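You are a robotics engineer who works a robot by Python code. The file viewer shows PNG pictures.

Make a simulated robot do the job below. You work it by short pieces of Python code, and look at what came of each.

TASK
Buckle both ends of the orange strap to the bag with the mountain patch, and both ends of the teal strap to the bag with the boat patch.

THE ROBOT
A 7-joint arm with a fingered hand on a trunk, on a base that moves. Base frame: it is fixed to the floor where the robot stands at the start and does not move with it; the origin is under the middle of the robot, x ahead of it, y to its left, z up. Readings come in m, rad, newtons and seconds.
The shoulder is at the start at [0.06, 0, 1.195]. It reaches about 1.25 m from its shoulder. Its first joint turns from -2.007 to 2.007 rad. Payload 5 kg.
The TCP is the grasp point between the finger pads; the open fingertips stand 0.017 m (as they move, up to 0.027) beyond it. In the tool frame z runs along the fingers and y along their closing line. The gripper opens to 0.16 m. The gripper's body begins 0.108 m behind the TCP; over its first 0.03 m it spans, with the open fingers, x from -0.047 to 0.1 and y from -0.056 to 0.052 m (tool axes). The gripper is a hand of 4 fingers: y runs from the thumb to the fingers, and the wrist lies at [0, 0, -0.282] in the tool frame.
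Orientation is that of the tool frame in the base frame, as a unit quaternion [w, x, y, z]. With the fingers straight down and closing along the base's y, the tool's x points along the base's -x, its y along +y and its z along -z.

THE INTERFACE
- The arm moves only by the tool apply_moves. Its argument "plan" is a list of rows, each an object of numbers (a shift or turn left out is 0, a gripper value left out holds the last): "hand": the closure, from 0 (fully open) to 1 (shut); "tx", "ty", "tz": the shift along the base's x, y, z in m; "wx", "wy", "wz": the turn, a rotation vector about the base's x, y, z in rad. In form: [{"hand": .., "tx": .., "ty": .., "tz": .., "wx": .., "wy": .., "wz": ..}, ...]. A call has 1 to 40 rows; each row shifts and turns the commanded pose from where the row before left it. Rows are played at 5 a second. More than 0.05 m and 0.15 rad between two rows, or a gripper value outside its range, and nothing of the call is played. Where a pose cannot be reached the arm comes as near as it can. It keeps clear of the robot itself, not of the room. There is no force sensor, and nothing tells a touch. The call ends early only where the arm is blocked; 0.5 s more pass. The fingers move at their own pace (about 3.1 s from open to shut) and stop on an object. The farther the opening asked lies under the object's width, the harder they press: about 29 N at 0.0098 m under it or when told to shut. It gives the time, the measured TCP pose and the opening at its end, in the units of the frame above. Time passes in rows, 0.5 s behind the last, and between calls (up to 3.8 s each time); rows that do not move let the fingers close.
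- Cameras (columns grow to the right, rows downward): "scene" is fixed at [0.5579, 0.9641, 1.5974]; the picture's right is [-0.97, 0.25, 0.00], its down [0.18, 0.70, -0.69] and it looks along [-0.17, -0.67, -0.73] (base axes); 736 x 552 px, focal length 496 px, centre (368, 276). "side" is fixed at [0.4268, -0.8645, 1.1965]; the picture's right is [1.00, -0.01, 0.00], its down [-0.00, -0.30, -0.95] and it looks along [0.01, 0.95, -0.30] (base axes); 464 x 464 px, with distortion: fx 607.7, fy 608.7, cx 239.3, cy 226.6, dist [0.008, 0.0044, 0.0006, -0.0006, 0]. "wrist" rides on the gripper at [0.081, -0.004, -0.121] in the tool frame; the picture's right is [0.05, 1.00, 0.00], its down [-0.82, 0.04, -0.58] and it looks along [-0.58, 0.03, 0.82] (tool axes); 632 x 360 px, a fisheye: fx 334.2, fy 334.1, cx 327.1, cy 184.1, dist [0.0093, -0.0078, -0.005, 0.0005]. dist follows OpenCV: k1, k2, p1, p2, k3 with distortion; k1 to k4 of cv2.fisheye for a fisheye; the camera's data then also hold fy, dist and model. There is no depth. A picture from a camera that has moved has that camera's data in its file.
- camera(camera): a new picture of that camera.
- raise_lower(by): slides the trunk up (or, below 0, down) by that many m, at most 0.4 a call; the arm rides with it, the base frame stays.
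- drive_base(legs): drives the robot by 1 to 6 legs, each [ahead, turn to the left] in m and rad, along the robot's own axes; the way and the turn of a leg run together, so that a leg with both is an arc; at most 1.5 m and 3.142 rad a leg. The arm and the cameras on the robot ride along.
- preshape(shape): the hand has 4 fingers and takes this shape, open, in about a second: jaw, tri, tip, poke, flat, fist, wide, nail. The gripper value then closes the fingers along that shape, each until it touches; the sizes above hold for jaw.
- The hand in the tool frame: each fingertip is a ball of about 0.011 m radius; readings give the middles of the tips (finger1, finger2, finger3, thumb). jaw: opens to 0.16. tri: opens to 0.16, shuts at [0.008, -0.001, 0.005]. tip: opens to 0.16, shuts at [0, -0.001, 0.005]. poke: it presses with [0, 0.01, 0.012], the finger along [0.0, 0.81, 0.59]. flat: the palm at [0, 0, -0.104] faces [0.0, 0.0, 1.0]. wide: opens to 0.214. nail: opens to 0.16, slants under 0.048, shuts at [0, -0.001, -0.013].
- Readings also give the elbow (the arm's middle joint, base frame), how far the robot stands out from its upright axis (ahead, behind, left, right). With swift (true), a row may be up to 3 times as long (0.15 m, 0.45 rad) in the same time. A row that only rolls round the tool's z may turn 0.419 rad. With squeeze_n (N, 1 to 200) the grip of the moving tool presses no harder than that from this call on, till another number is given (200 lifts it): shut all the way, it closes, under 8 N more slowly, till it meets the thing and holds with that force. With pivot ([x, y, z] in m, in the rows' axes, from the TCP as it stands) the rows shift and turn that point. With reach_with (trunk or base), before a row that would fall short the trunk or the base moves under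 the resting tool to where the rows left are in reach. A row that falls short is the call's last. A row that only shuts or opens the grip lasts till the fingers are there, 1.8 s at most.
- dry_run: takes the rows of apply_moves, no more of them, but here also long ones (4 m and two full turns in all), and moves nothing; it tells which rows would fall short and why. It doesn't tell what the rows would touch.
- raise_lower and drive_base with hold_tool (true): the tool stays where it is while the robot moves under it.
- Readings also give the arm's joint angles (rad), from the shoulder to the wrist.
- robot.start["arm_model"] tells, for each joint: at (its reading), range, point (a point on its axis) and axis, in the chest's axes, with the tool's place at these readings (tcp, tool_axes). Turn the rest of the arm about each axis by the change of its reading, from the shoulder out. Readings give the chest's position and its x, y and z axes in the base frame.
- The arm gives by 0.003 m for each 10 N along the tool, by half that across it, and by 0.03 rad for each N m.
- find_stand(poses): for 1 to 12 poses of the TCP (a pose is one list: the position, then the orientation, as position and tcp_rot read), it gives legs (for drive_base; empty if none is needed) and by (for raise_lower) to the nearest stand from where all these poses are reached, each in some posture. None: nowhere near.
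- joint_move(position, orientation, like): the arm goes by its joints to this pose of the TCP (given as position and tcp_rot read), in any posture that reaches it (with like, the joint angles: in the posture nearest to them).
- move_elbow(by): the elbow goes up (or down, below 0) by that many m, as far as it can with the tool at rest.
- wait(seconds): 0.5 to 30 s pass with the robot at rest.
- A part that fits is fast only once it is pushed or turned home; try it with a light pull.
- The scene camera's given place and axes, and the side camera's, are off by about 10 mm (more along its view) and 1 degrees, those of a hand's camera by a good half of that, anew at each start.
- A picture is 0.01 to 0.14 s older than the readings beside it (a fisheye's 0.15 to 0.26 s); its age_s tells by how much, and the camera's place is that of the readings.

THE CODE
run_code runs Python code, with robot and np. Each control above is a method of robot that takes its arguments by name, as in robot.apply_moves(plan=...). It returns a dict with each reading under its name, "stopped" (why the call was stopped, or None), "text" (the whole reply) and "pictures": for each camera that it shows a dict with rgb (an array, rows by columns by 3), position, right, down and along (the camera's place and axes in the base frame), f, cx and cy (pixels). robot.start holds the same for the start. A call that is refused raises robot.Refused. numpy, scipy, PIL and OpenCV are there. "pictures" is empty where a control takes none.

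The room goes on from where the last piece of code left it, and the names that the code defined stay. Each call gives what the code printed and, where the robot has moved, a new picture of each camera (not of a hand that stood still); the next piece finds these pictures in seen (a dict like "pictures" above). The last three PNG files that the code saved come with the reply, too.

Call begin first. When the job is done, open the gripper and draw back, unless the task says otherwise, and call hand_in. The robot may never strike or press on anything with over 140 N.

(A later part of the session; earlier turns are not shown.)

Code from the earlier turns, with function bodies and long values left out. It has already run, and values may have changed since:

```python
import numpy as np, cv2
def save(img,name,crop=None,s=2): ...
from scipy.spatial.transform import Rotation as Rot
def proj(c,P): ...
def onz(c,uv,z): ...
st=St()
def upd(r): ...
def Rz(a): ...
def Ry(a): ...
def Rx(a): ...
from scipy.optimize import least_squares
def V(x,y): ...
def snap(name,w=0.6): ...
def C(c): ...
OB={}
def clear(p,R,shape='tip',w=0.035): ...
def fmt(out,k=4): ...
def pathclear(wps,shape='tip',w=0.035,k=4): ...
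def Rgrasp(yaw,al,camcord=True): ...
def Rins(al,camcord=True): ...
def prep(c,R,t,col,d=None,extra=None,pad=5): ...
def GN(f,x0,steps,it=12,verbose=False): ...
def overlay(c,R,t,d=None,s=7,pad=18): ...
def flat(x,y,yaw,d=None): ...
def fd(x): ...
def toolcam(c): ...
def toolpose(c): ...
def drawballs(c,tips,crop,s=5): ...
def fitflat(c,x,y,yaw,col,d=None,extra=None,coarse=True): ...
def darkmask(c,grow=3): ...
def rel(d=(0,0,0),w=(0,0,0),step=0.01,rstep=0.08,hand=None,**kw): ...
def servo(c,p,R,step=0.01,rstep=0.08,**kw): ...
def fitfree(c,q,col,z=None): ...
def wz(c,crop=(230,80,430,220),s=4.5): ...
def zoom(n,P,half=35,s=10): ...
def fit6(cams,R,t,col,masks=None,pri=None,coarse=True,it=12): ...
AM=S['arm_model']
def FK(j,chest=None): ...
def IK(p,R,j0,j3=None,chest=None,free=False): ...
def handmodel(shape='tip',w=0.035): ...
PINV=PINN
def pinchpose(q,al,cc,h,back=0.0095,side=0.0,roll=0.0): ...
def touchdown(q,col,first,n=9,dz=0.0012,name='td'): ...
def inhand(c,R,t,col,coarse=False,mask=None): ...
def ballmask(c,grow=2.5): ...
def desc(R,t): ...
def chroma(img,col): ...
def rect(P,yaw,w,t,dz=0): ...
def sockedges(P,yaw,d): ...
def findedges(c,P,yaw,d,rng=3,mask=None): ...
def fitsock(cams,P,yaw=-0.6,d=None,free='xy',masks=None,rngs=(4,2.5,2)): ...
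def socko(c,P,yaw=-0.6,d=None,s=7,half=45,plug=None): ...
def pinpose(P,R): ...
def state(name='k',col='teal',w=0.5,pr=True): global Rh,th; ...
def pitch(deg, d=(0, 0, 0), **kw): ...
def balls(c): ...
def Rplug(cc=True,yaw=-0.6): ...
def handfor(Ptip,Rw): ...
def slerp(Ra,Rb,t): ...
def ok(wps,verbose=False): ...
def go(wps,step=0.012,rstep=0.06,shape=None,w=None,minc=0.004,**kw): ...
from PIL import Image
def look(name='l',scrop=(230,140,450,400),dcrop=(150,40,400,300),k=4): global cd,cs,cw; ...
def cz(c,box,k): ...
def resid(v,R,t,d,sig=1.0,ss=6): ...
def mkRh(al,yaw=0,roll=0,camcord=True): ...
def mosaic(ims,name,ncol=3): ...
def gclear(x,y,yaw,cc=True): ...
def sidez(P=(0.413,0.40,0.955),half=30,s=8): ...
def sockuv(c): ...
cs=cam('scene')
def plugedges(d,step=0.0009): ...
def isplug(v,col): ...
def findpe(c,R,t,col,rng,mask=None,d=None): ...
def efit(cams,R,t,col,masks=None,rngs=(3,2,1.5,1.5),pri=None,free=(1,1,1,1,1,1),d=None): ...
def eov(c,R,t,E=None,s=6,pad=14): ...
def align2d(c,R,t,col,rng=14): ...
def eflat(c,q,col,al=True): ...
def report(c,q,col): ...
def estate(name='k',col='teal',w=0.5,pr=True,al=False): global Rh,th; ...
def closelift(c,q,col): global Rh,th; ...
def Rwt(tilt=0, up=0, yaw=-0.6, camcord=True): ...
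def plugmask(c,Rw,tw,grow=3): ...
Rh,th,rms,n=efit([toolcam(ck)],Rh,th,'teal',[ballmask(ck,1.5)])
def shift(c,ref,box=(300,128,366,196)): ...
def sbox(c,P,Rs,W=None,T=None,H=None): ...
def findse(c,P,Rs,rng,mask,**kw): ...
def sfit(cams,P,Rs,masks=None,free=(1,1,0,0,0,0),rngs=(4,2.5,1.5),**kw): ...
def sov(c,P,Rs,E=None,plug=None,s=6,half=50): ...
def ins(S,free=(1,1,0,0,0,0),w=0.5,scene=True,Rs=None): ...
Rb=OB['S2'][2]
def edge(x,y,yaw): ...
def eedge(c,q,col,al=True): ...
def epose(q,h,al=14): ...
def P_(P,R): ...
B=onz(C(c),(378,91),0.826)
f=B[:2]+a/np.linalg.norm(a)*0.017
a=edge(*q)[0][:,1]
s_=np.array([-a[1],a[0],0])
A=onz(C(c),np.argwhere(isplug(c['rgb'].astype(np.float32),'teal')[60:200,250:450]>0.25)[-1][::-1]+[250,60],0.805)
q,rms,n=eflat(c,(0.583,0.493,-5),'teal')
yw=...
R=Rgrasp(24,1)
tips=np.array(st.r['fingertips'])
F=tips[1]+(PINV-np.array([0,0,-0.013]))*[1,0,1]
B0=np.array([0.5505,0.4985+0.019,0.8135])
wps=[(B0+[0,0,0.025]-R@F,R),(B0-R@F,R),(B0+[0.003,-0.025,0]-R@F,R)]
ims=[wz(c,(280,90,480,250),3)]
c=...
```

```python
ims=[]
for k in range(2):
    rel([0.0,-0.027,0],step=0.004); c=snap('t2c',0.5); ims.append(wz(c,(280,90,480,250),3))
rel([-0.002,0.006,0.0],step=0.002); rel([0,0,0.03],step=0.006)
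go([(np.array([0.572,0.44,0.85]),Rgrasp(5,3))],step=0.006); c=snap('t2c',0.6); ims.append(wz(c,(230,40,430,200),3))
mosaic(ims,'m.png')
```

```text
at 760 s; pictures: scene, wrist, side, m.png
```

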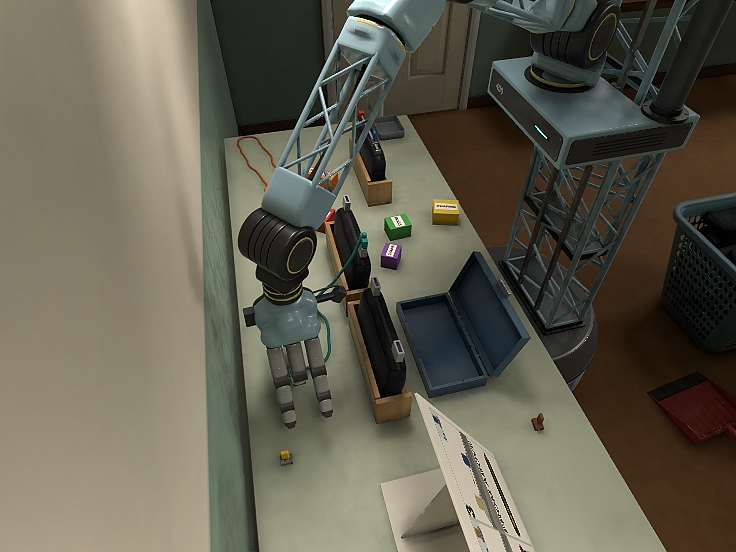

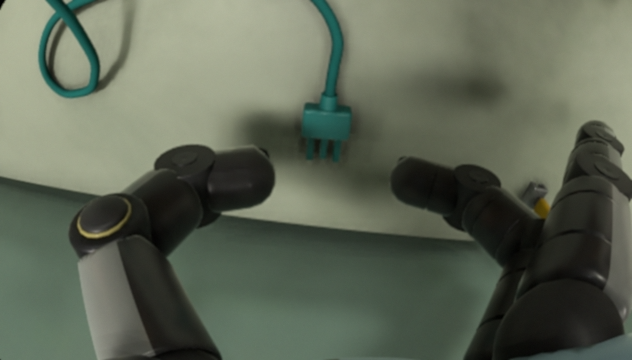

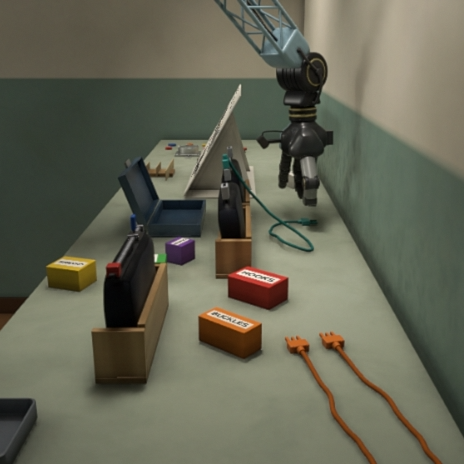

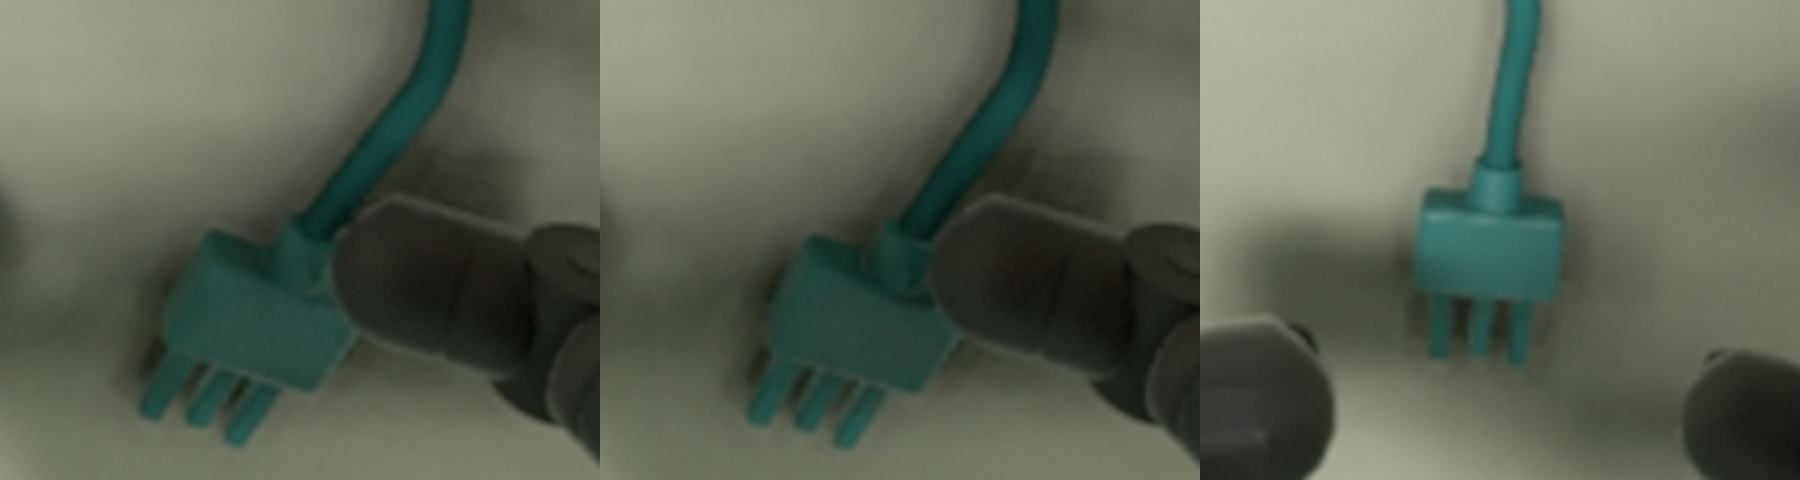

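```python
q,rms,n=eflat(c,(0.582,0.437,4),'teal'); print(q,rms,n)
AL,RO=8,1.8
p,Rq=pinchpose(q,AL,True,-0.0015,0.010,0,RO); print(fmt(clear(p,Rq,'nail',0.036),5))
upd(robot.apply_moves(plan=[{'hand':0.76},{}]))
def approach(c,q,col,AL,RO,cc=True,back=0.010):
    p,Rq=pinchpose(q,AL,cc,0.014,back,0,RO); servo(c,p,Rq,step=0.005,rstep=0.04); c=snap('h',0.5); q=eflat(c,q,col)[0]; q=report(c,q,col)
    p,Rq=pinchpose(q,AL,cc,0.004,back,0,RO); servo(c,p,Rq,step=0.003); c=snap('h',0.5); q=report(c,q,col)
    q,c=touchdown(q,col,0.0015); print(st.r['fingertips']); return q,c
c=snap('h',0.5); q,c=approach(c,q,'teal',AL,RO)
Image.fromarray(wz(c,(230,100,430,260),5)).save('o.png')
```

```text
[0.5814 0.4354 2.578 ] 0.4381801961739518 240
table 0.000(thumb), bagM 0.018(cam), slider 0.019(sparetip), standM 0.026(cam), S3 0.047(cam)
q [0.5828 0.436  1.9264] rms 0.61 n 182 pinch: back 0.0093 right 0.0011 z 0.8251 hand yaw 2.2 uv [332.67 163.94] tcpz 0.8137
q [0.5827 0.4359 2.4926] rms 0.45 n 167 pinch: back 0.0105 right 0.0002 z 0.8155 hand yaw 2.0 uv [332.03 179.2 ] tcpz 0.8021
q [0.5819 0.4362 2.2737] rms 0.50 n 163 pinch: back 0.0115 right -0.0000 z 0.8143 hand yaw 2.0 uv [331.33 182.49] tcpz 0.8016
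q [0.5819 0.4364 2.0194] rms 0.47 n 147 pinch: back 0.0114 right 0.0000 z 0.8139 hand yaw 2.0 uv [331.42 182.74] tcpz 0.8013
[[0.0301, 0.1247, -0.0154], [0.0, 0.0296, -0.0125], [-0.03, 0.1251, -0.0149], [-0.0009, -0.0319, -0.0138]]
at 768 s; pictures: scene, wrist, side, o.png
```

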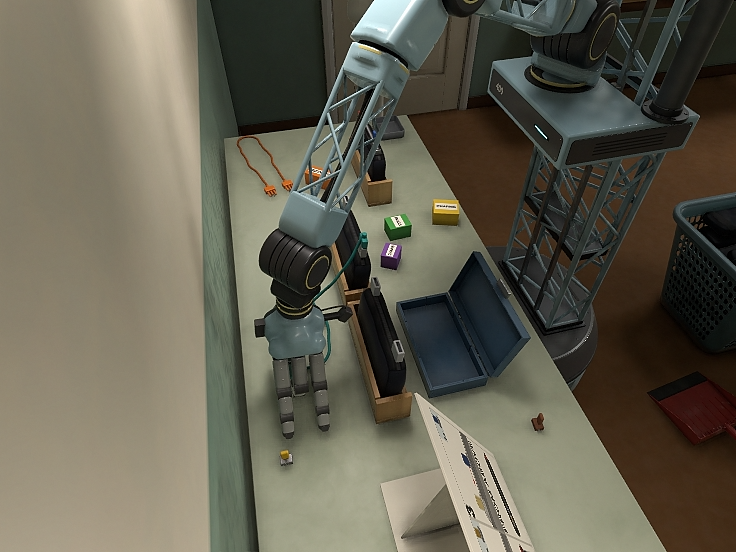

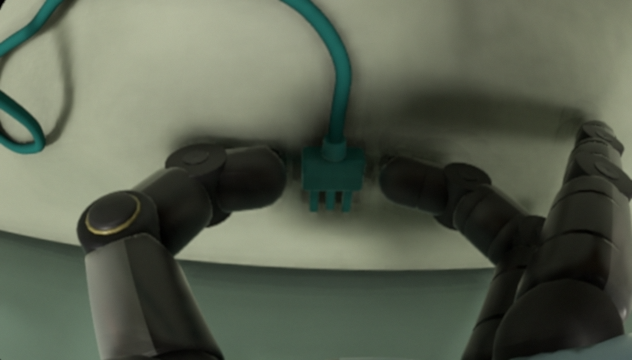

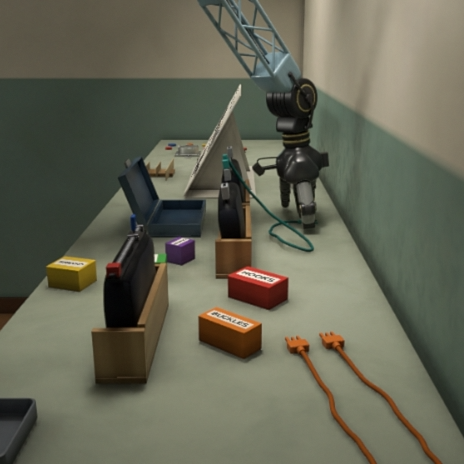

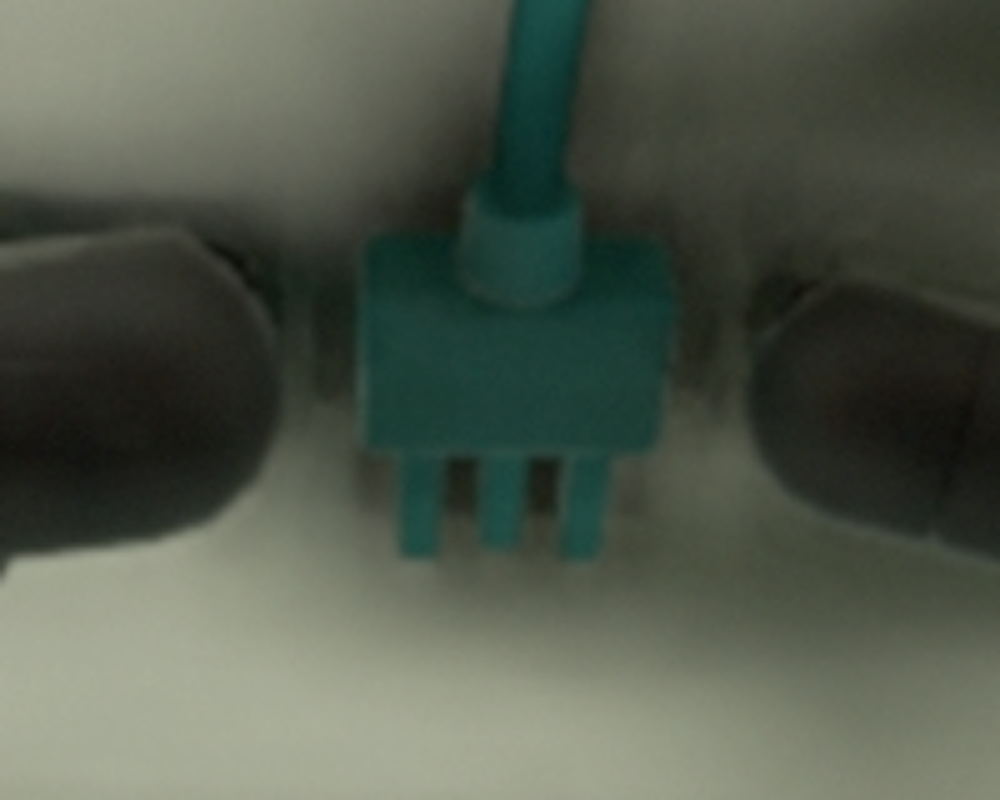

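```python
def touchdown(q,col,first,n=8,dz=0.0012,name='td'):
    if first: rel((0,0,-first),step=0.003)
    c=snap(name,0.5); q=report(c,q,col); uv=proj(C(c),flat(*q)[1])[0]; still=0
    for i in range(n):
        rel((0,0,-dz)); c=snap(name,0.5); q=report(c,q,col); uv2=proj(C(c),flat(*q)[1])[0]; z=(toolpose(c)[0]+toolpose(c)[1]@PINV)[2]
        still=still+1 if abs(uv2[1]-uv[1])<0.35*dz*1000 else 0
        if (still and z<0.8118) or still>=3 or z<0.8098: break
        uv=uv2
    return q,c
rel((0.001,0,0)); q,c=touchdown(q,'teal',0.001); print(st.r['fingertips'])
closelift(c,q,'teal')
```

```text
q [0.5821 0.4361 2.2837] rms 0.53 n 164 pinch: back 0.0090 right -0.0002 z 0.8110 hand yaw 2.0 uv [331.48 183.25] tcpz 0.8000
q [0.5825 0.4362 2.1349] rms 0.59 n 160 pinch: back 0.0093 right -0.0002 z 0.8109 hand yaw 2.0 uv [331.55 183.98] tcpz 0.7998
q [0.5822 0.4362 2.2827] rms 0.57 n 168 pinch: back 0.0090 right 0.0005 z 0.8105 hand yaw 2.1 uv [333.17 184.1 ] tcpz 0.7996
[[0.0301, 0.1247, -0.0154], [0.0, 0.0296, -0.0125], [-0.03, 0.1251, -0.0149], [-0.0001, -0.031, -0.0141]]
alpha 7.2  yaw -1.9 roll 2.2  pinch in plug frame[-0.001  -0.0132  0.0108] rms 0.45 n 125 w 0.0226 | tip [0.6037 0.4366 0.8013] axis [1.    0.007 0.012]
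alpha 7.4  yaw -1.0 roll -0.3  pinch in plug frame[-0.002  -0.0084  0.0052] rms 0.43 n 167 w 0.0224 | tip [0.5978 0.4351 0.8163] axis [1.    0.021 0.01 ]
alpha 8.2  yaw -0.3 roll -1.6  pinch in plug frame[-0.0021 -0.0081  0.0046] rms 0.45 n 163 w 0.0214 | tip [0.5973 0.4353 0.8159] axis [ 0.999  0.034 -0.006]
alpha 7.2  yaw 0.0 roll -1.8  pinch in plug frame[-0.0022 -0.0092  0.0063] rms 0.42 n 161 w 0.0198 | tip [0.5991 0.4356 0.8152] axis [0.999 0.038 0.012]
[[0.0301, 0.0995, 0.0011], [0.0008, 0.0188, -0.012], [-0.0306, 0.095, 0.0043], [-0.0004, -0.0252, -0.0146]]
at 778 s; pictures: scene, wrist, side, m.png
```

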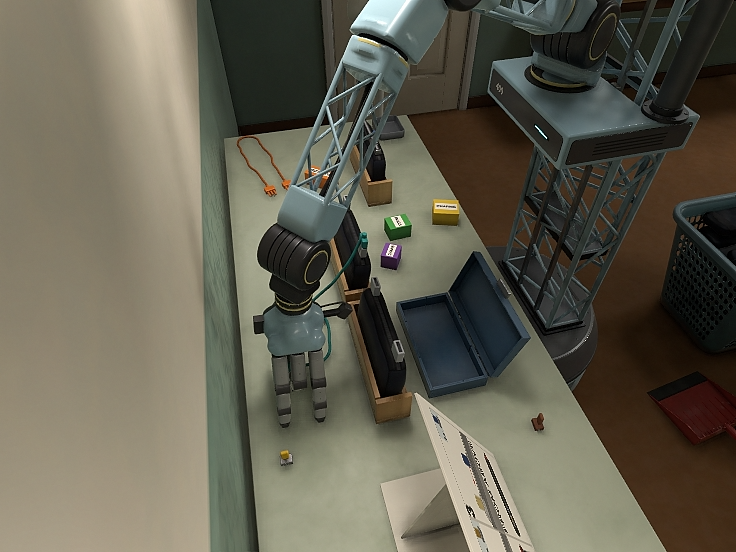

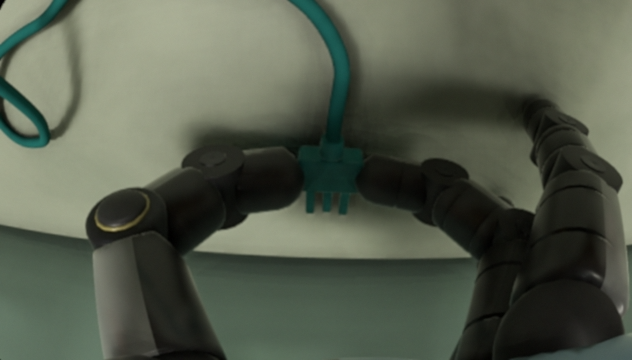

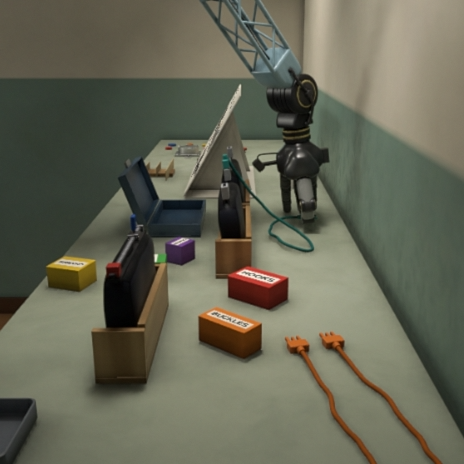

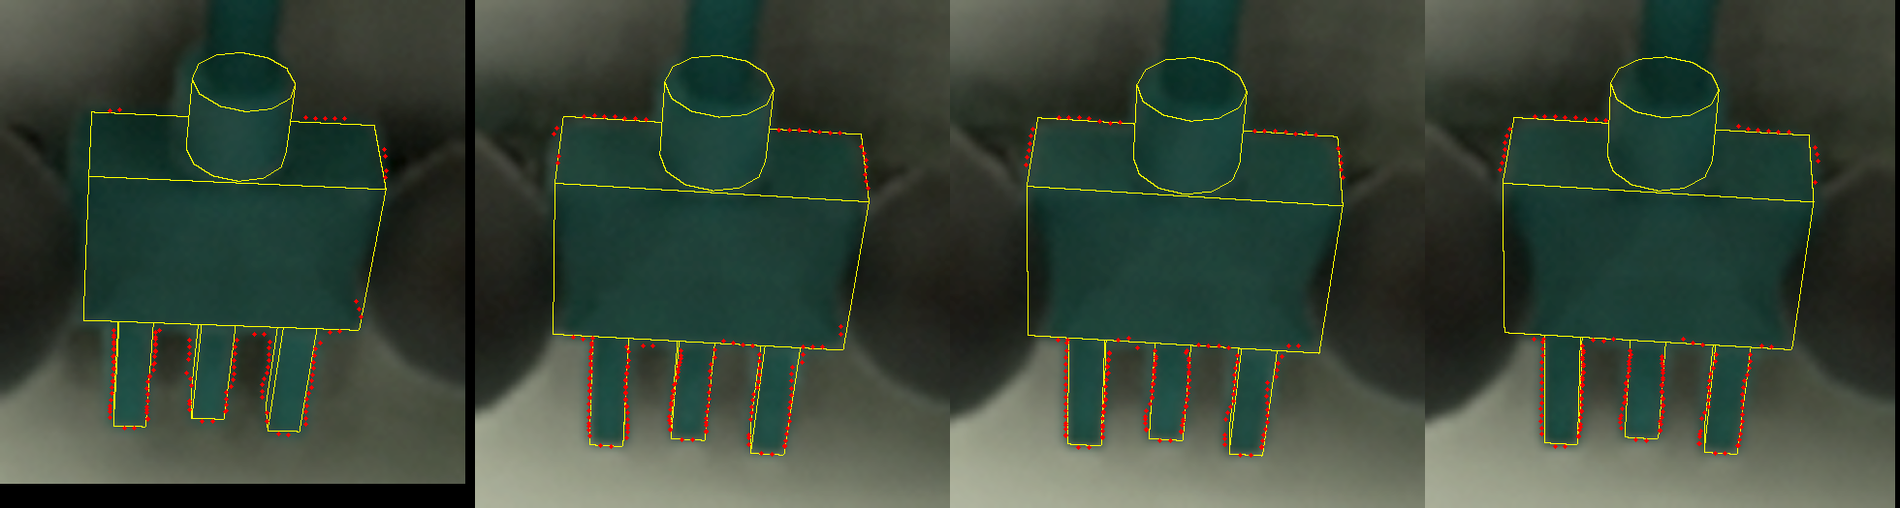

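```python
OB['S2']=(np.array([0.400,0.2902,0.958]),np.array([0.008,0.0132,0.028]),Rb); OB['S1']=(np.array([0.399,0.1466,0.9446]),np.array([0.007,0.0132,0.014]),Rb)
R=st.R.copy(); p=st.p.copy()
wps=[(p+[0,0,0.08],R),(np.array([0.565,0.36,1.03]),Rgrasp(15,2)),(np.array([0.555,0.28,1.07]),Rgrasp(95,2))]
print(ok(wps,True)); pathclear(wps,'nail',0.02)
go(wps,step=0.008,rstep=0.05)
c,Rw,tw=estate('k',w=0.8)
look(scrop=(200,150,450,430),k=3,dcrop=(180,40,400,320))
```

```text
every row is in reach
True
 leg 0 table -0.002(sparein), slider 0.016(sparetip), bagM 0.019(cam), standM 0.036(cam)
 leg 1 wall 0.048(palm), S3 0.060(cam), bagM 0.064(cam), slider 0.069(sparein)
 leg 2 wall 0.032(thumb), S2 0.072(sparein), S3 0.092(sparein), bagM 0.107(sparein)
alpha 4.0  yaw -0.6 roll -1.1  pinch in plug frame[-0.002  -0.0097  0.0069] rms 0.18 n 191 w 0.0195 | tip [0.5534 0.3015 1.0726] axis [-0.077  0.996 -0.036]
at 792 s; pictures: scene, wrist, side, l.png
```

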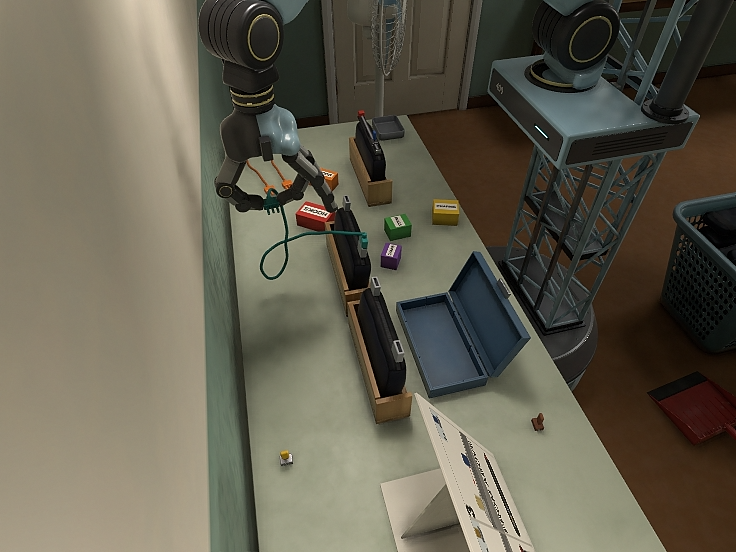

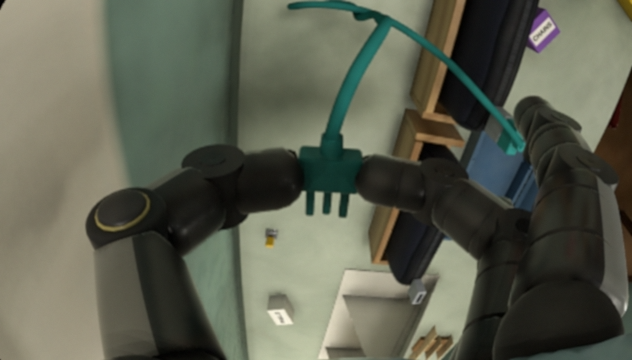

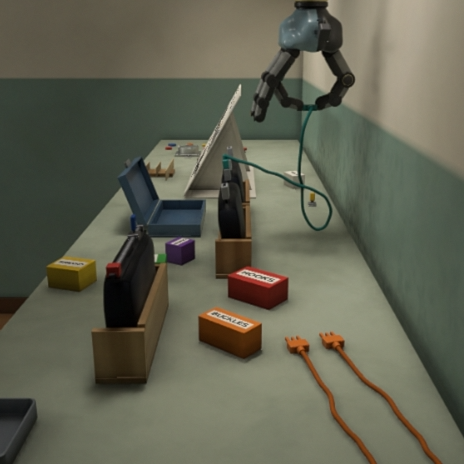

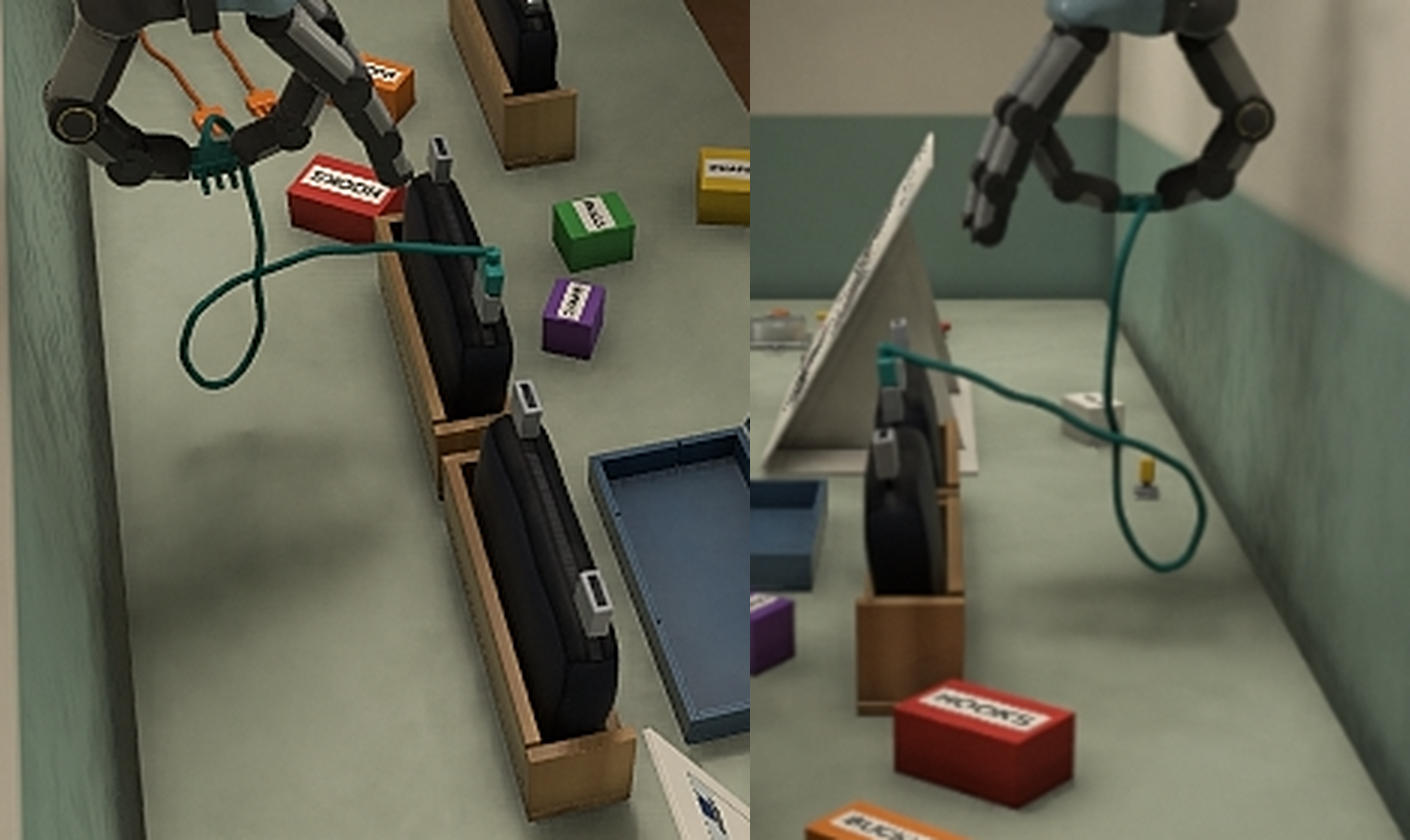

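```python
wps=[(np.array([0.555,0.18,1.08]),Rgrasp(100,5)),(np.array([0.55,0.15,1.08]),Rz(-55)@Rins(60)),(np.array([0.535,0.14,1.07]),Rz(-25)@Rins(25)),(np.array([0.50,0.147,1.05]),Rins(2))]
print(ok(wps+[(np.array([0.405,0.147,1.0]),Rins(-1)),(np.array([0.405,0.147,0.962]),Rins(-1))],True)); pathclear(wps+[(np.array([0.405,0.147,1.0]),Rins(-1)),(np.array([0.405,0.147,0.962]),Rins(-1))],'nail',0.02)
go(wps,step=0.008,rstep=0.05)
c,Rw,tw=estate('k',w=0.8)
look(scrop=(200,120,450,400),k=3,dcrop=(150,20,400,320)); Image.fromarray(estate.im).save('o.png')
```

```text
every row is in reach
True
 leg 0 wall 0.033(thumb), S2 0.082(sparein), S1 0.115(sparein), bagB 0.128(sparein)
 leg 1 wall 0.033(thumb), S1 0.104(sparein), S2 0.124(sparein), bagB 0.125(sparein)
 leg 2 wall 0.065(thumb), S1 0.103(sparein), S2 0.105(palm), bagB 0.116(sparein)
 leg 3 S1 0.035(palm), bagB 0.061(palm), S2 0.080(palm), standB 0.115(palm)
 leg 4 S1 0.030(thumbtip), S2 0.053(thumb), bagB 0.053(sparein), bag3 0.080(spare)
 leg 5 S1 -0.003(fingertip), bagB 0.018(thumb), S2 0.057(thumb), standB 0.058(sparein)
alpha 2.5  yaw -1.0 roll -5.3  pinch in plug frame[-0.0045 -0.011   0.0135] rms 0.29 n 166 w 0.0174 | tip [0.5015 0.1495 1.022 ] axis [ 0.004  0.01  -1.   ]
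at 809 s; pictures: scene, wrist, side, l.png, o.png
```

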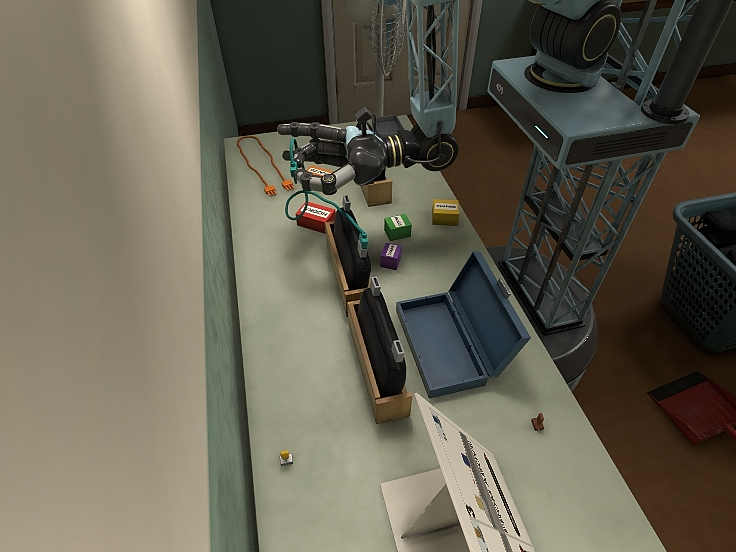

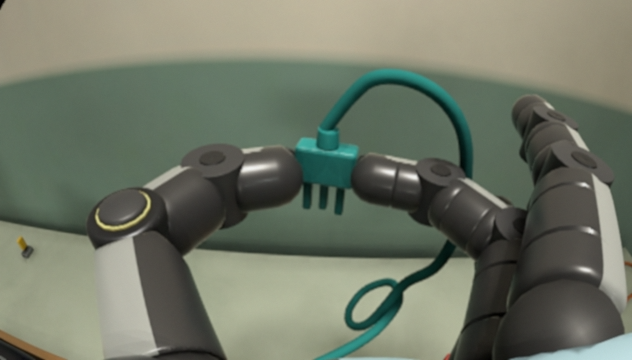

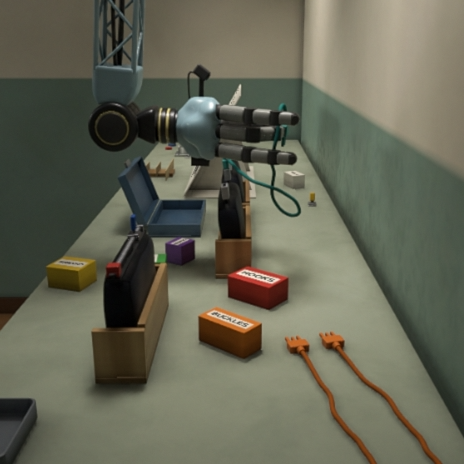

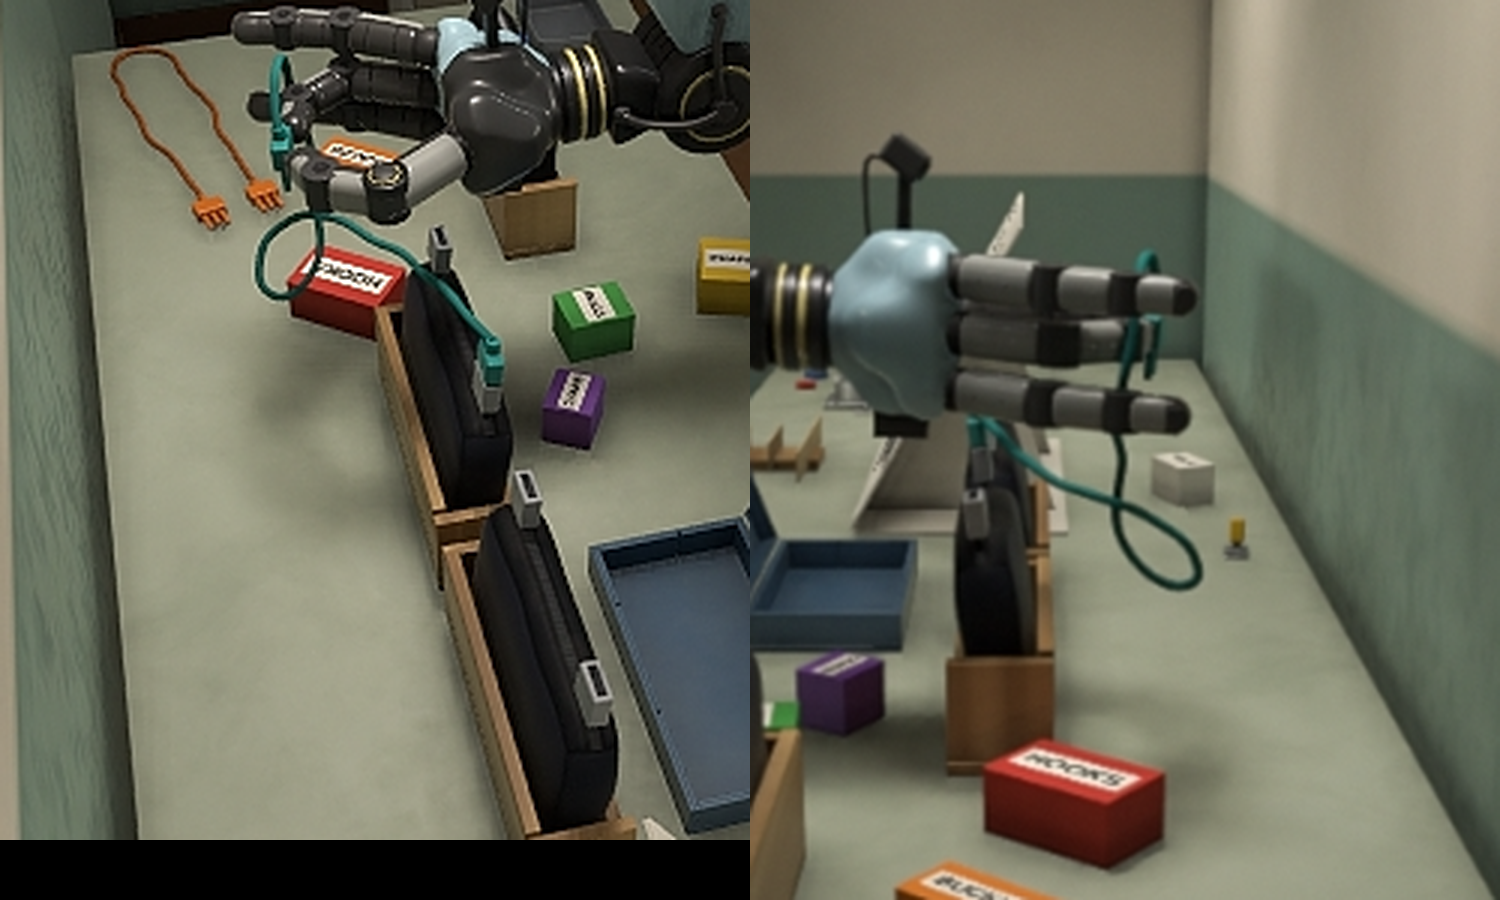

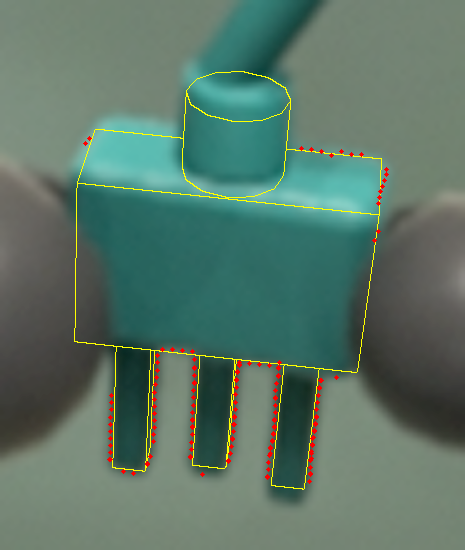

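```python
tc=toolcam(c); ims=[]; res=[]
for r0 in (-5,-12,-20):
    R_=mkRh(2,-1)@Ry(0); R_=R_@Rot.from_euler('y',r0,degrees=True).as_matrix()
    if np.sign(R_[1,2])!=-1: R_=mkRh(2,-1)@Rot.from_euler('y',-r0,degrees=True).as_matrix()
    t_,_=align2d(tc,R_,th,'teal'); R2,t2,rms,n=efit([tc],R_,t_,'teal',[ballmask(c,1.5)],rngs=(3,2.5,2,1.5,1.5)); print(desc(R2,t2),round(rms,2),n); ims.append(eov(tc,R2,t2,efit.E[0],s=5)); res.append((rms/n**0.5,R2,t2))
mosaic(ims,'m.png')
RS=Rz(-0.6)@Ry(-5)
for cams in ([C(cs)],):
    P1,R1,rms,n=sfit(cams,[0.399,0.1466,0.958],RS,free=(1,1,0,0,0,0),rngs=(3,2,1.5)); print(P1,rms,n)
Image.fromarray(sov(C(cs),P1,R1,sfit.E[0],s=14,half=20)).save('o.png')
```

```text
alpha -1.3  yaw -0.8 roll -13.5  pinch in plug frame[-0.0064 -0.0091  0.0119] 0.33 138
alpha -1.4  yaw -0.8 roll -13.5  pinch in plug frame[-0.0064 -0.0091  0.0119] 0.32 137
alpha -1.4  yaw -0.8 roll -13.5  pinch in plug frame[-0.0064 -0.0091  0.0119] 0.32 137
[0.3986 0.1514 0.958 ] 0.3656980606120144 119
at 809 s; pictures: m.png, o.png
```

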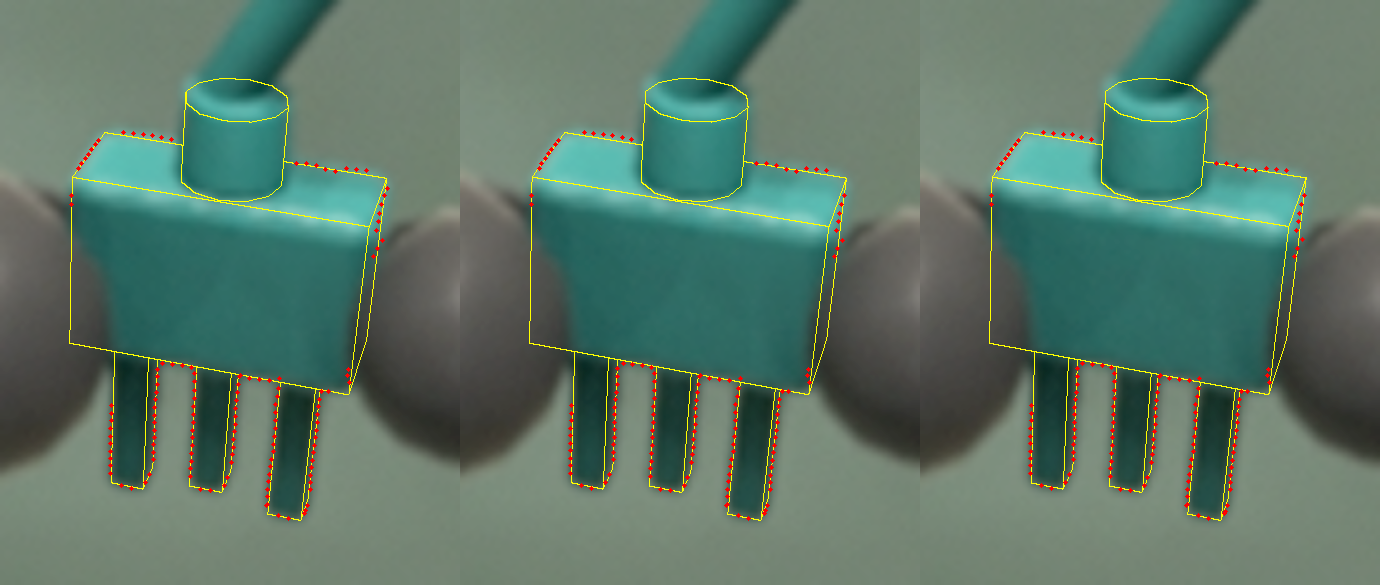

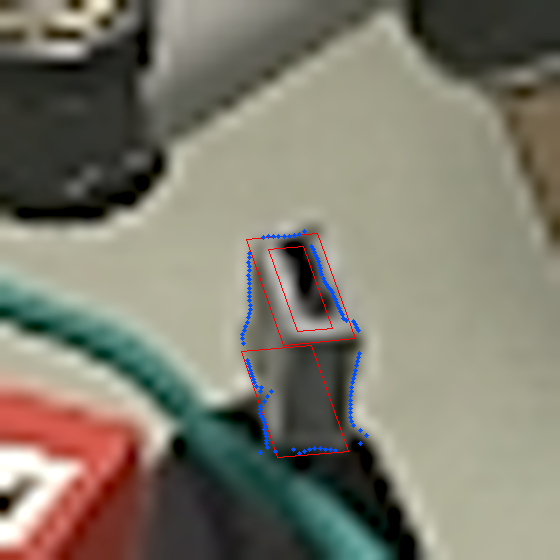

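```python
_,Rh,th=res[0]
S=np.array([0.3985,0.149,0.958]); Rt=Rwt(-4,0)
p,R=handfor(S+[0.0,0,0.024],Rt); p2,R2=handfor(S+[0,0,-0.018],Rt)
wps=[(np.array([0.45,0.147,1.03]),slerp(st.R,R,0.5)),(p,R)]
print(ok(wps+[(p2,R2)],True)); pathclear(wps+[(p2,R2)],'nail',0.02)
go(wps,step=0.006,rstep=0.03)
c,Rw,tw=estate('k',w=0.6,al=True); Image.fromarray(estate.im).save('o.png')
look(scrop=(260,120,450,300),k=4,dcrop=(150,80,330,280))
```

```text
would fall short: row 4 (row 4: joint 4, 5, 6 at its end (1 is at the shoulder); short by 0.031 m and 0.07 rad; another posture of the arm reaches the last pose; with reach_with the robot looks for a place from which the rows are in reach)
False
 leg 0 S1 0.036(palm), bagB 0.059(palm), S2 0.064(thumb), bag3 0.100(palm)
 leg 1 S1 0.037(thumbtip), bagB 0.061(sparein), S2 0.064(thumb), bag3 0.074(palm)
 leg 2 S1 0.002(fingertip), bagB 0.023(thumbtip), yellow 0.047(wrist), green 0.052(palm)
would fall short: row 4 (row 4: joint 4, 5, 6 at its end (1 is at the shoulder); short by 0.031 m and 0.07 rad; the last pose is in reach with the trunk moved by 0.05 m; with reach_with the robot looks for a place from which the rows are in reach)
Traceback (most recent call last):
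  File "code138", line 6, in <module>
    go(wps,step=0.006,rstep=0.03)
    ~~^^^^^^^^^^^^^^^^^^^^^^^^^^^
  File "code62", line 7, in go
    assert ok(wps),'not in reach'
           ~~^^^^^
AssertionError: not in reach
at 815 s; pictures: scene, wrist, side
```

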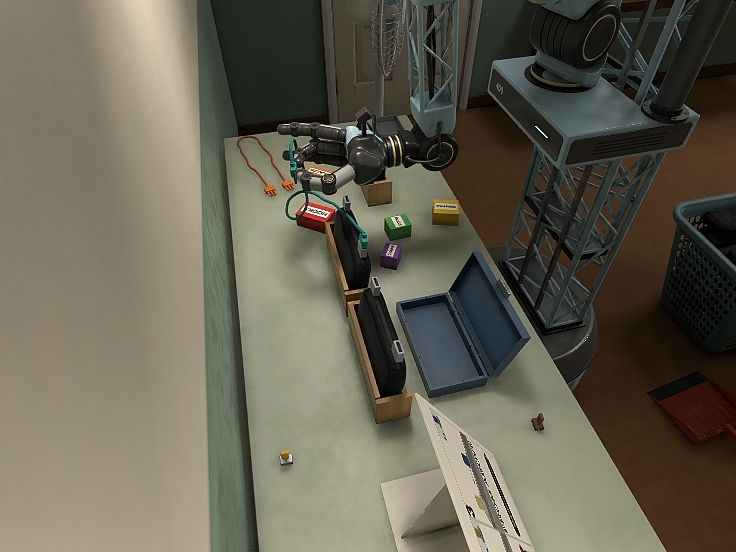

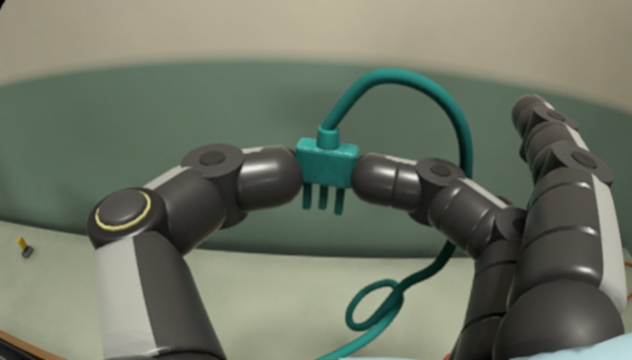

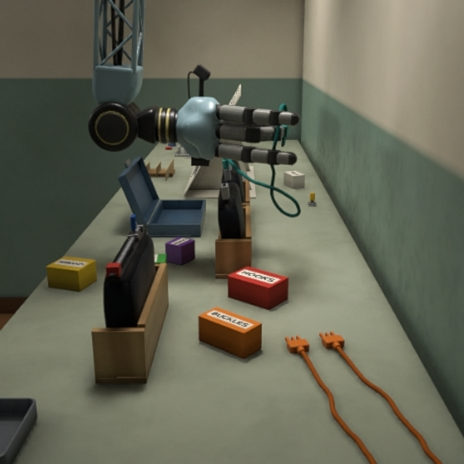

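```python
upd(robot.wait(seconds=0.5)); print(st.r['text'][:1500])
qq=lambda R:[float(v) for v in np.roll(Rot.from_matrix(R).as_quat(),1)]
r=robot.find_stand(poses=[[float(v) for v in p]+qq(R),[float(v) for v in p2]+qq(R2),[float(v) for v in p2+[-0.03,0,0]]+qq(R2)]); print(r['text'])
```

```text
time: 819.9
position: [0.5009, 0.1489, 1.051]
tcp_rot: [0.007, 0.721, -0.002, 0.693]
gripper_width: 0.0171
shape: nail
fingertips: [[0.0304, 0.0956, 0.0049], [0.0001, 0.0171, -0.0117], [-0.0297, 0.0951, 0.0045], [-0.0005, -0.0248, -0.0133]]
joint angles: [-0.305, 0.771, 0.096, 2.445, -2.749, 1.625, -1.611]
elbow: [0.2221, 0.118, 1.5245]
trunk travel left (down, up): [-0.55, 0.44]
robot x, y, heading: [-0.1997, 0.0024, 0.003]
stands out: [0.717, 0.31, 0.35, 0.35]
chest position: [-0.1982, -0.0007, 1.1944]
chest axes: [[1.0, 0.0055, -0.0001], [-0.0055, 1.0, -0.0002], [0.0001, 0.0002, 1.0]]
legs: []
by: 0.1
at 821 s; pictures: scene, wrist, side
```

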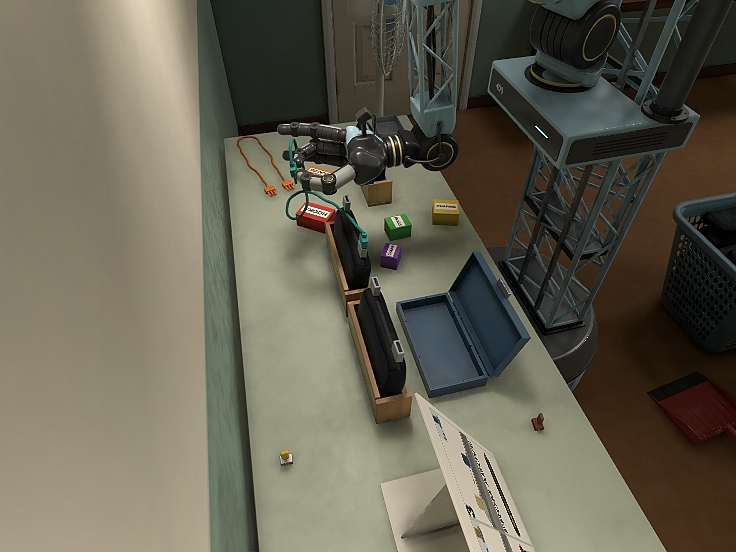

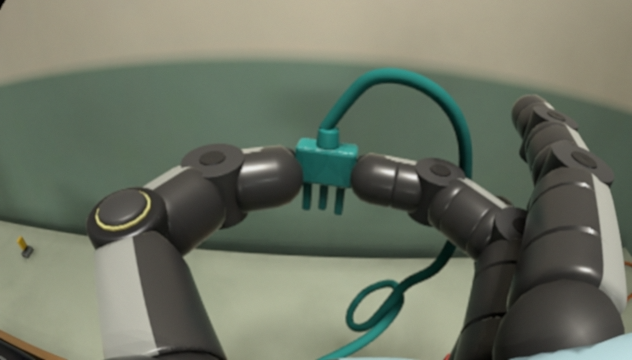

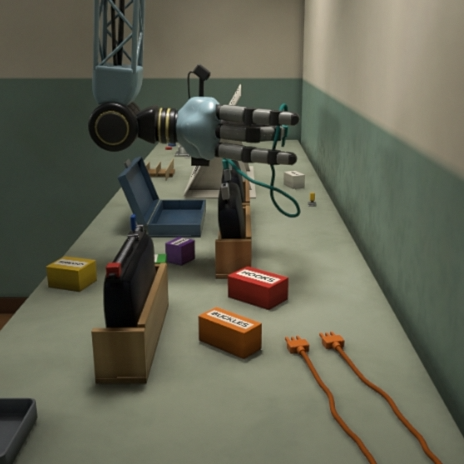

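```python
j0=np.array(st.r['joint angles']); ch=np.array(st.r['chest position'])
for dx in (0,-0.06,-0.10,-0.14):
  for dz in (0,0.1):
    j,e=IK(p2,R2,j0,chest=ch+[dx,0,dz]); j_,e_=IK(p+[-0.02,0,0],R,j0,chest=ch+[dx,0,dz]); print(dx,dz,j.round(2),j_.round(2))
save(cs,'a.png',crop=(480,150,736,552),s=3)
for uv in ((650,390),(670,440),(700,352),(662,310),(597,345)): print(uv,onz(C(cs),uv,0.0).round(3))
```

```text
0 0 [-0.35  1.15 -0.04  2.53 -3.    2.19 -1.49] [-0.35  1.07 -0.02  2.62 -2.99  2.2  -1.5 ]
0 0.1 [-0.36  1.39 -0.04  2.36 -2.97  2.25 -1.46] [-0.37  1.32 -0.03  2.46 -2.96  2.29 -1.46]
-0.06 0 [-0.31  1.1  -0.06  2.43 -3.06  2.04 -1.52] [-0.32  1.01 -0.05  2.52 -3.06  2.04 -1.53]
-0.06 0.1 [-0.33  1.33 -0.07  2.27 -3.03  2.11 -1.49] [-0.34  1.25 -0.06  2.37 -3.02  2.14 -1.49]
-0.1 0 [-0.29  1.08 -0.07  2.35 -3.09  1.95 -1.53] [-0.29  0.98 -0.06  2.45 -3.09  1.94 -1.54]
-0.1 0.1 [-0.31  1.3  -0.08  2.2  -3.06  2.02 -1.5 ] [-0.32  1.22 -0.07  2.31 -3.06  2.04 -1.5 ]
-0.14 0 [-0.28  1.06 -0.08  2.28 -3.12  1.86 -1.53] [-0.27  0.97 -0.07  2.37 -3.12  1.85 -1.54]
-0.14 0.1 [-0.29  1.29 -0.09  2.13 -3.08  1.93 -1.5 ] [-0.3   1.2  -0.08  2.23 -3.09  1.95 -1.51]
(650, 390) [-0.652  0.316  0.   ]
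(670, 440) [-0.598  0.498  0.   ]
(700, 352) [-0.941  0.222  0.   ]
(662, 310) [-0.935  0.004  0.   ]
(597, 345) [-0.578  0.091  0.   ]
at 821 s; pictures: a.png
```

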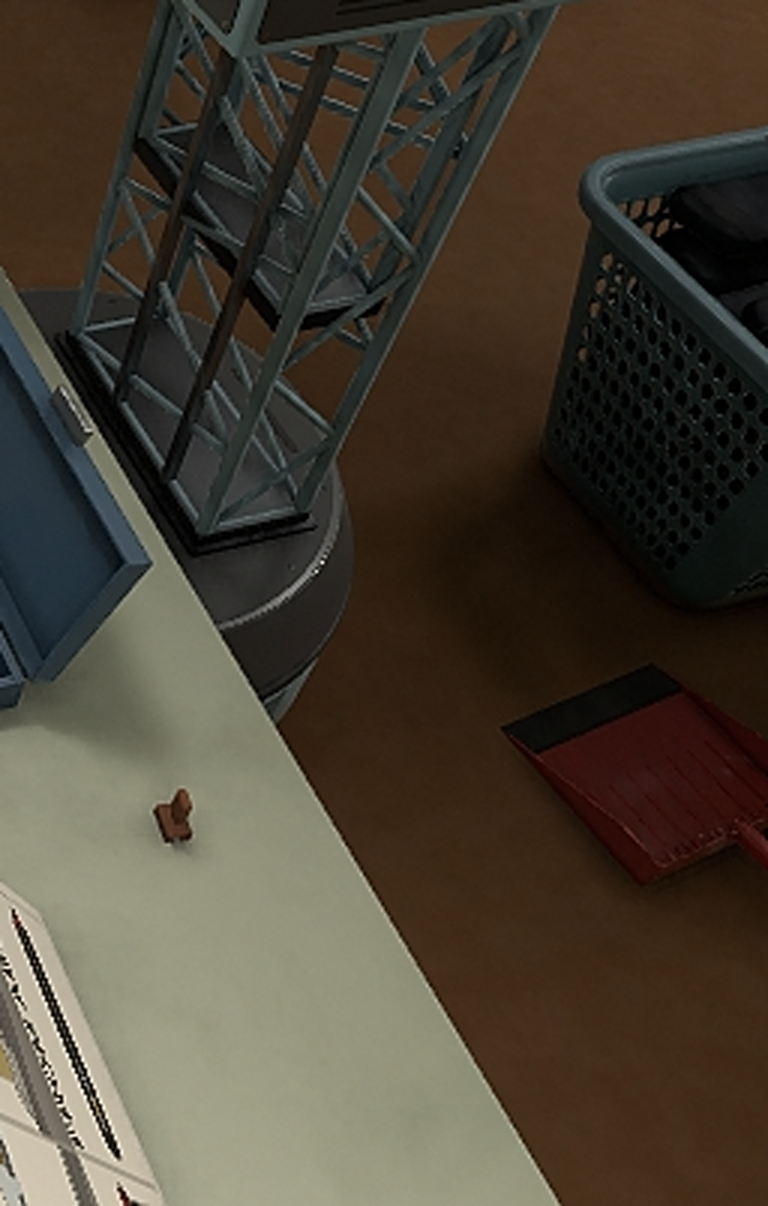

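```python
LIM=np.array(AM['range'])
def IKm(p,R,j0,chest=None):
    def f(j):
        p_,R_,_=FK(j,chest); m=np.minimum(j-LIM[:,0],LIM[:,1]-j); return np.r_[(p_-p)*30,Rot.from_matrix(R_@R.T).as_rotvec()*10,(j-j0)*0.003,0.05*np.exp(-m/0.08)]
    s=least_squares(f,np.array(j0,float)); j=s.x; return j,np.minimum(j-LIM[:,0],LIM[:,1]-j).min()
for dx in (-0.08,-0.10,-0.13):
  for dz in (-0.1,-0.05,0):
    j,e=IKm(p2,R2,j0,chest=ch+[dx,0,dz]); j_,e_=IKm(p+[-0.02,0,0],R,j0,chest=ch+[dx,0,dz]); print(dx,dz,j.round(2),round(e,2),j_.round(2),round(e_,2))
```

```text
-0.08 -0.1 [-1.32  1.51 -1.09  2.51 -2.65  1.49 -0.37] 0.06 [-1.43  1.64 -1.24  2.58 -2.72  1.41 -0.16] -0.02
-0.08 -0.05 [-1.15  1.38 -0.86  2.45 -2.61  1.64 -0.61] 0.11 [-1.27  1.41 -0.99  2.54 -2.63  1.58 -0.49] 0.03
-0.08 0 [-1.06  1.4  -0.73  2.39 -2.57  1.72 -0.7 ] 0.17 [-1.12  1.36 -0.79  2.48 -2.59  1.7  -0.65] 0.08
-0.1 -0.1 [-1.33  1.58 -1.14  2.47 -2.66  1.44 -0.3 ] 0.1 [-1.42  1.69 -1.28  2.54 -2.73  1.38 -0.11] 0.03
-0.1 -0.05 [-1.17  1.42 -0.91  2.42 -2.62  1.59 -0.57] 0.15 [-1.29  1.48 -1.04  2.5  -2.64  1.52 -0.42] 0.07
-0.1 0 [-1.05  1.4  -0.75  2.35 -2.59  1.69 -0.7 ] 0.21 [-1.13  1.38 -0.83  2.44 -2.61  1.66 -0.64] 0.12
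-0.13 -0.1 [-1.33  1.68 -1.21  2.4  -2.67  1.36 -0.21] 0.16 [-1.39  1.76 -1.34  2.48 -2.75  1.33 -0.05] 0.09
-0.13 -0.05 [-1.19  1.49 -0.98  2.35 -2.63  1.51 -0.5 ] 0.21 [-1.31  1.58 -1.12  2.44 -2.65  1.44 -0.33] 0.13
-0.13 0 [-1.06  1.44 -0.81  2.3  -2.6   1.62 -0.67] 0.26 [-1.15  1.43 -0.9   2.39 -2.62  1.58 -0.58] 0.18
at 821 s; pictures: none, as the robot has not moved
```

```python
r=robot.drive_base(legs=[[-0.12,0]],hold_tool=True); print(r['stopped']); upd(robot.wait(seconds=0.5)); print(st.p,st.r['robot x, y, heading'],st.r['joint angles'],st.r['gripper_width'])
c,Rw,tw=estate('k',w=0.5,al=True)
p,R=handfor(S+[0.0,0,0.024],Rt); p2,R2=handfor(S+[0,0,-0.018],Rt)
wps=[(np.array([0.45,0.147,1.03]),slerp(st.R,R,0.5)),(p,R)]
print(ok(wps+[(p2,R2)],True))
```

```text
None
[0.5028 0.1465 1.0497] [-0.3182, 0.0011, 0.002] [-0.265, 0.805, 0.038, 2.19, -2.834, 1.401, -1.648] 0.0164
alpha -2.8  yaw -1.3 roll -5.4  pinch in plug frame[-0.0044 -0.0092  0.0142] rms 0.21 n 188 w 0.0164 | tip [0.5015 0.149  1.0224] axis [-0.086  0.017 -0.996]
every row is in reach
True
at 832 s; pictures: scene, wrist, side
```

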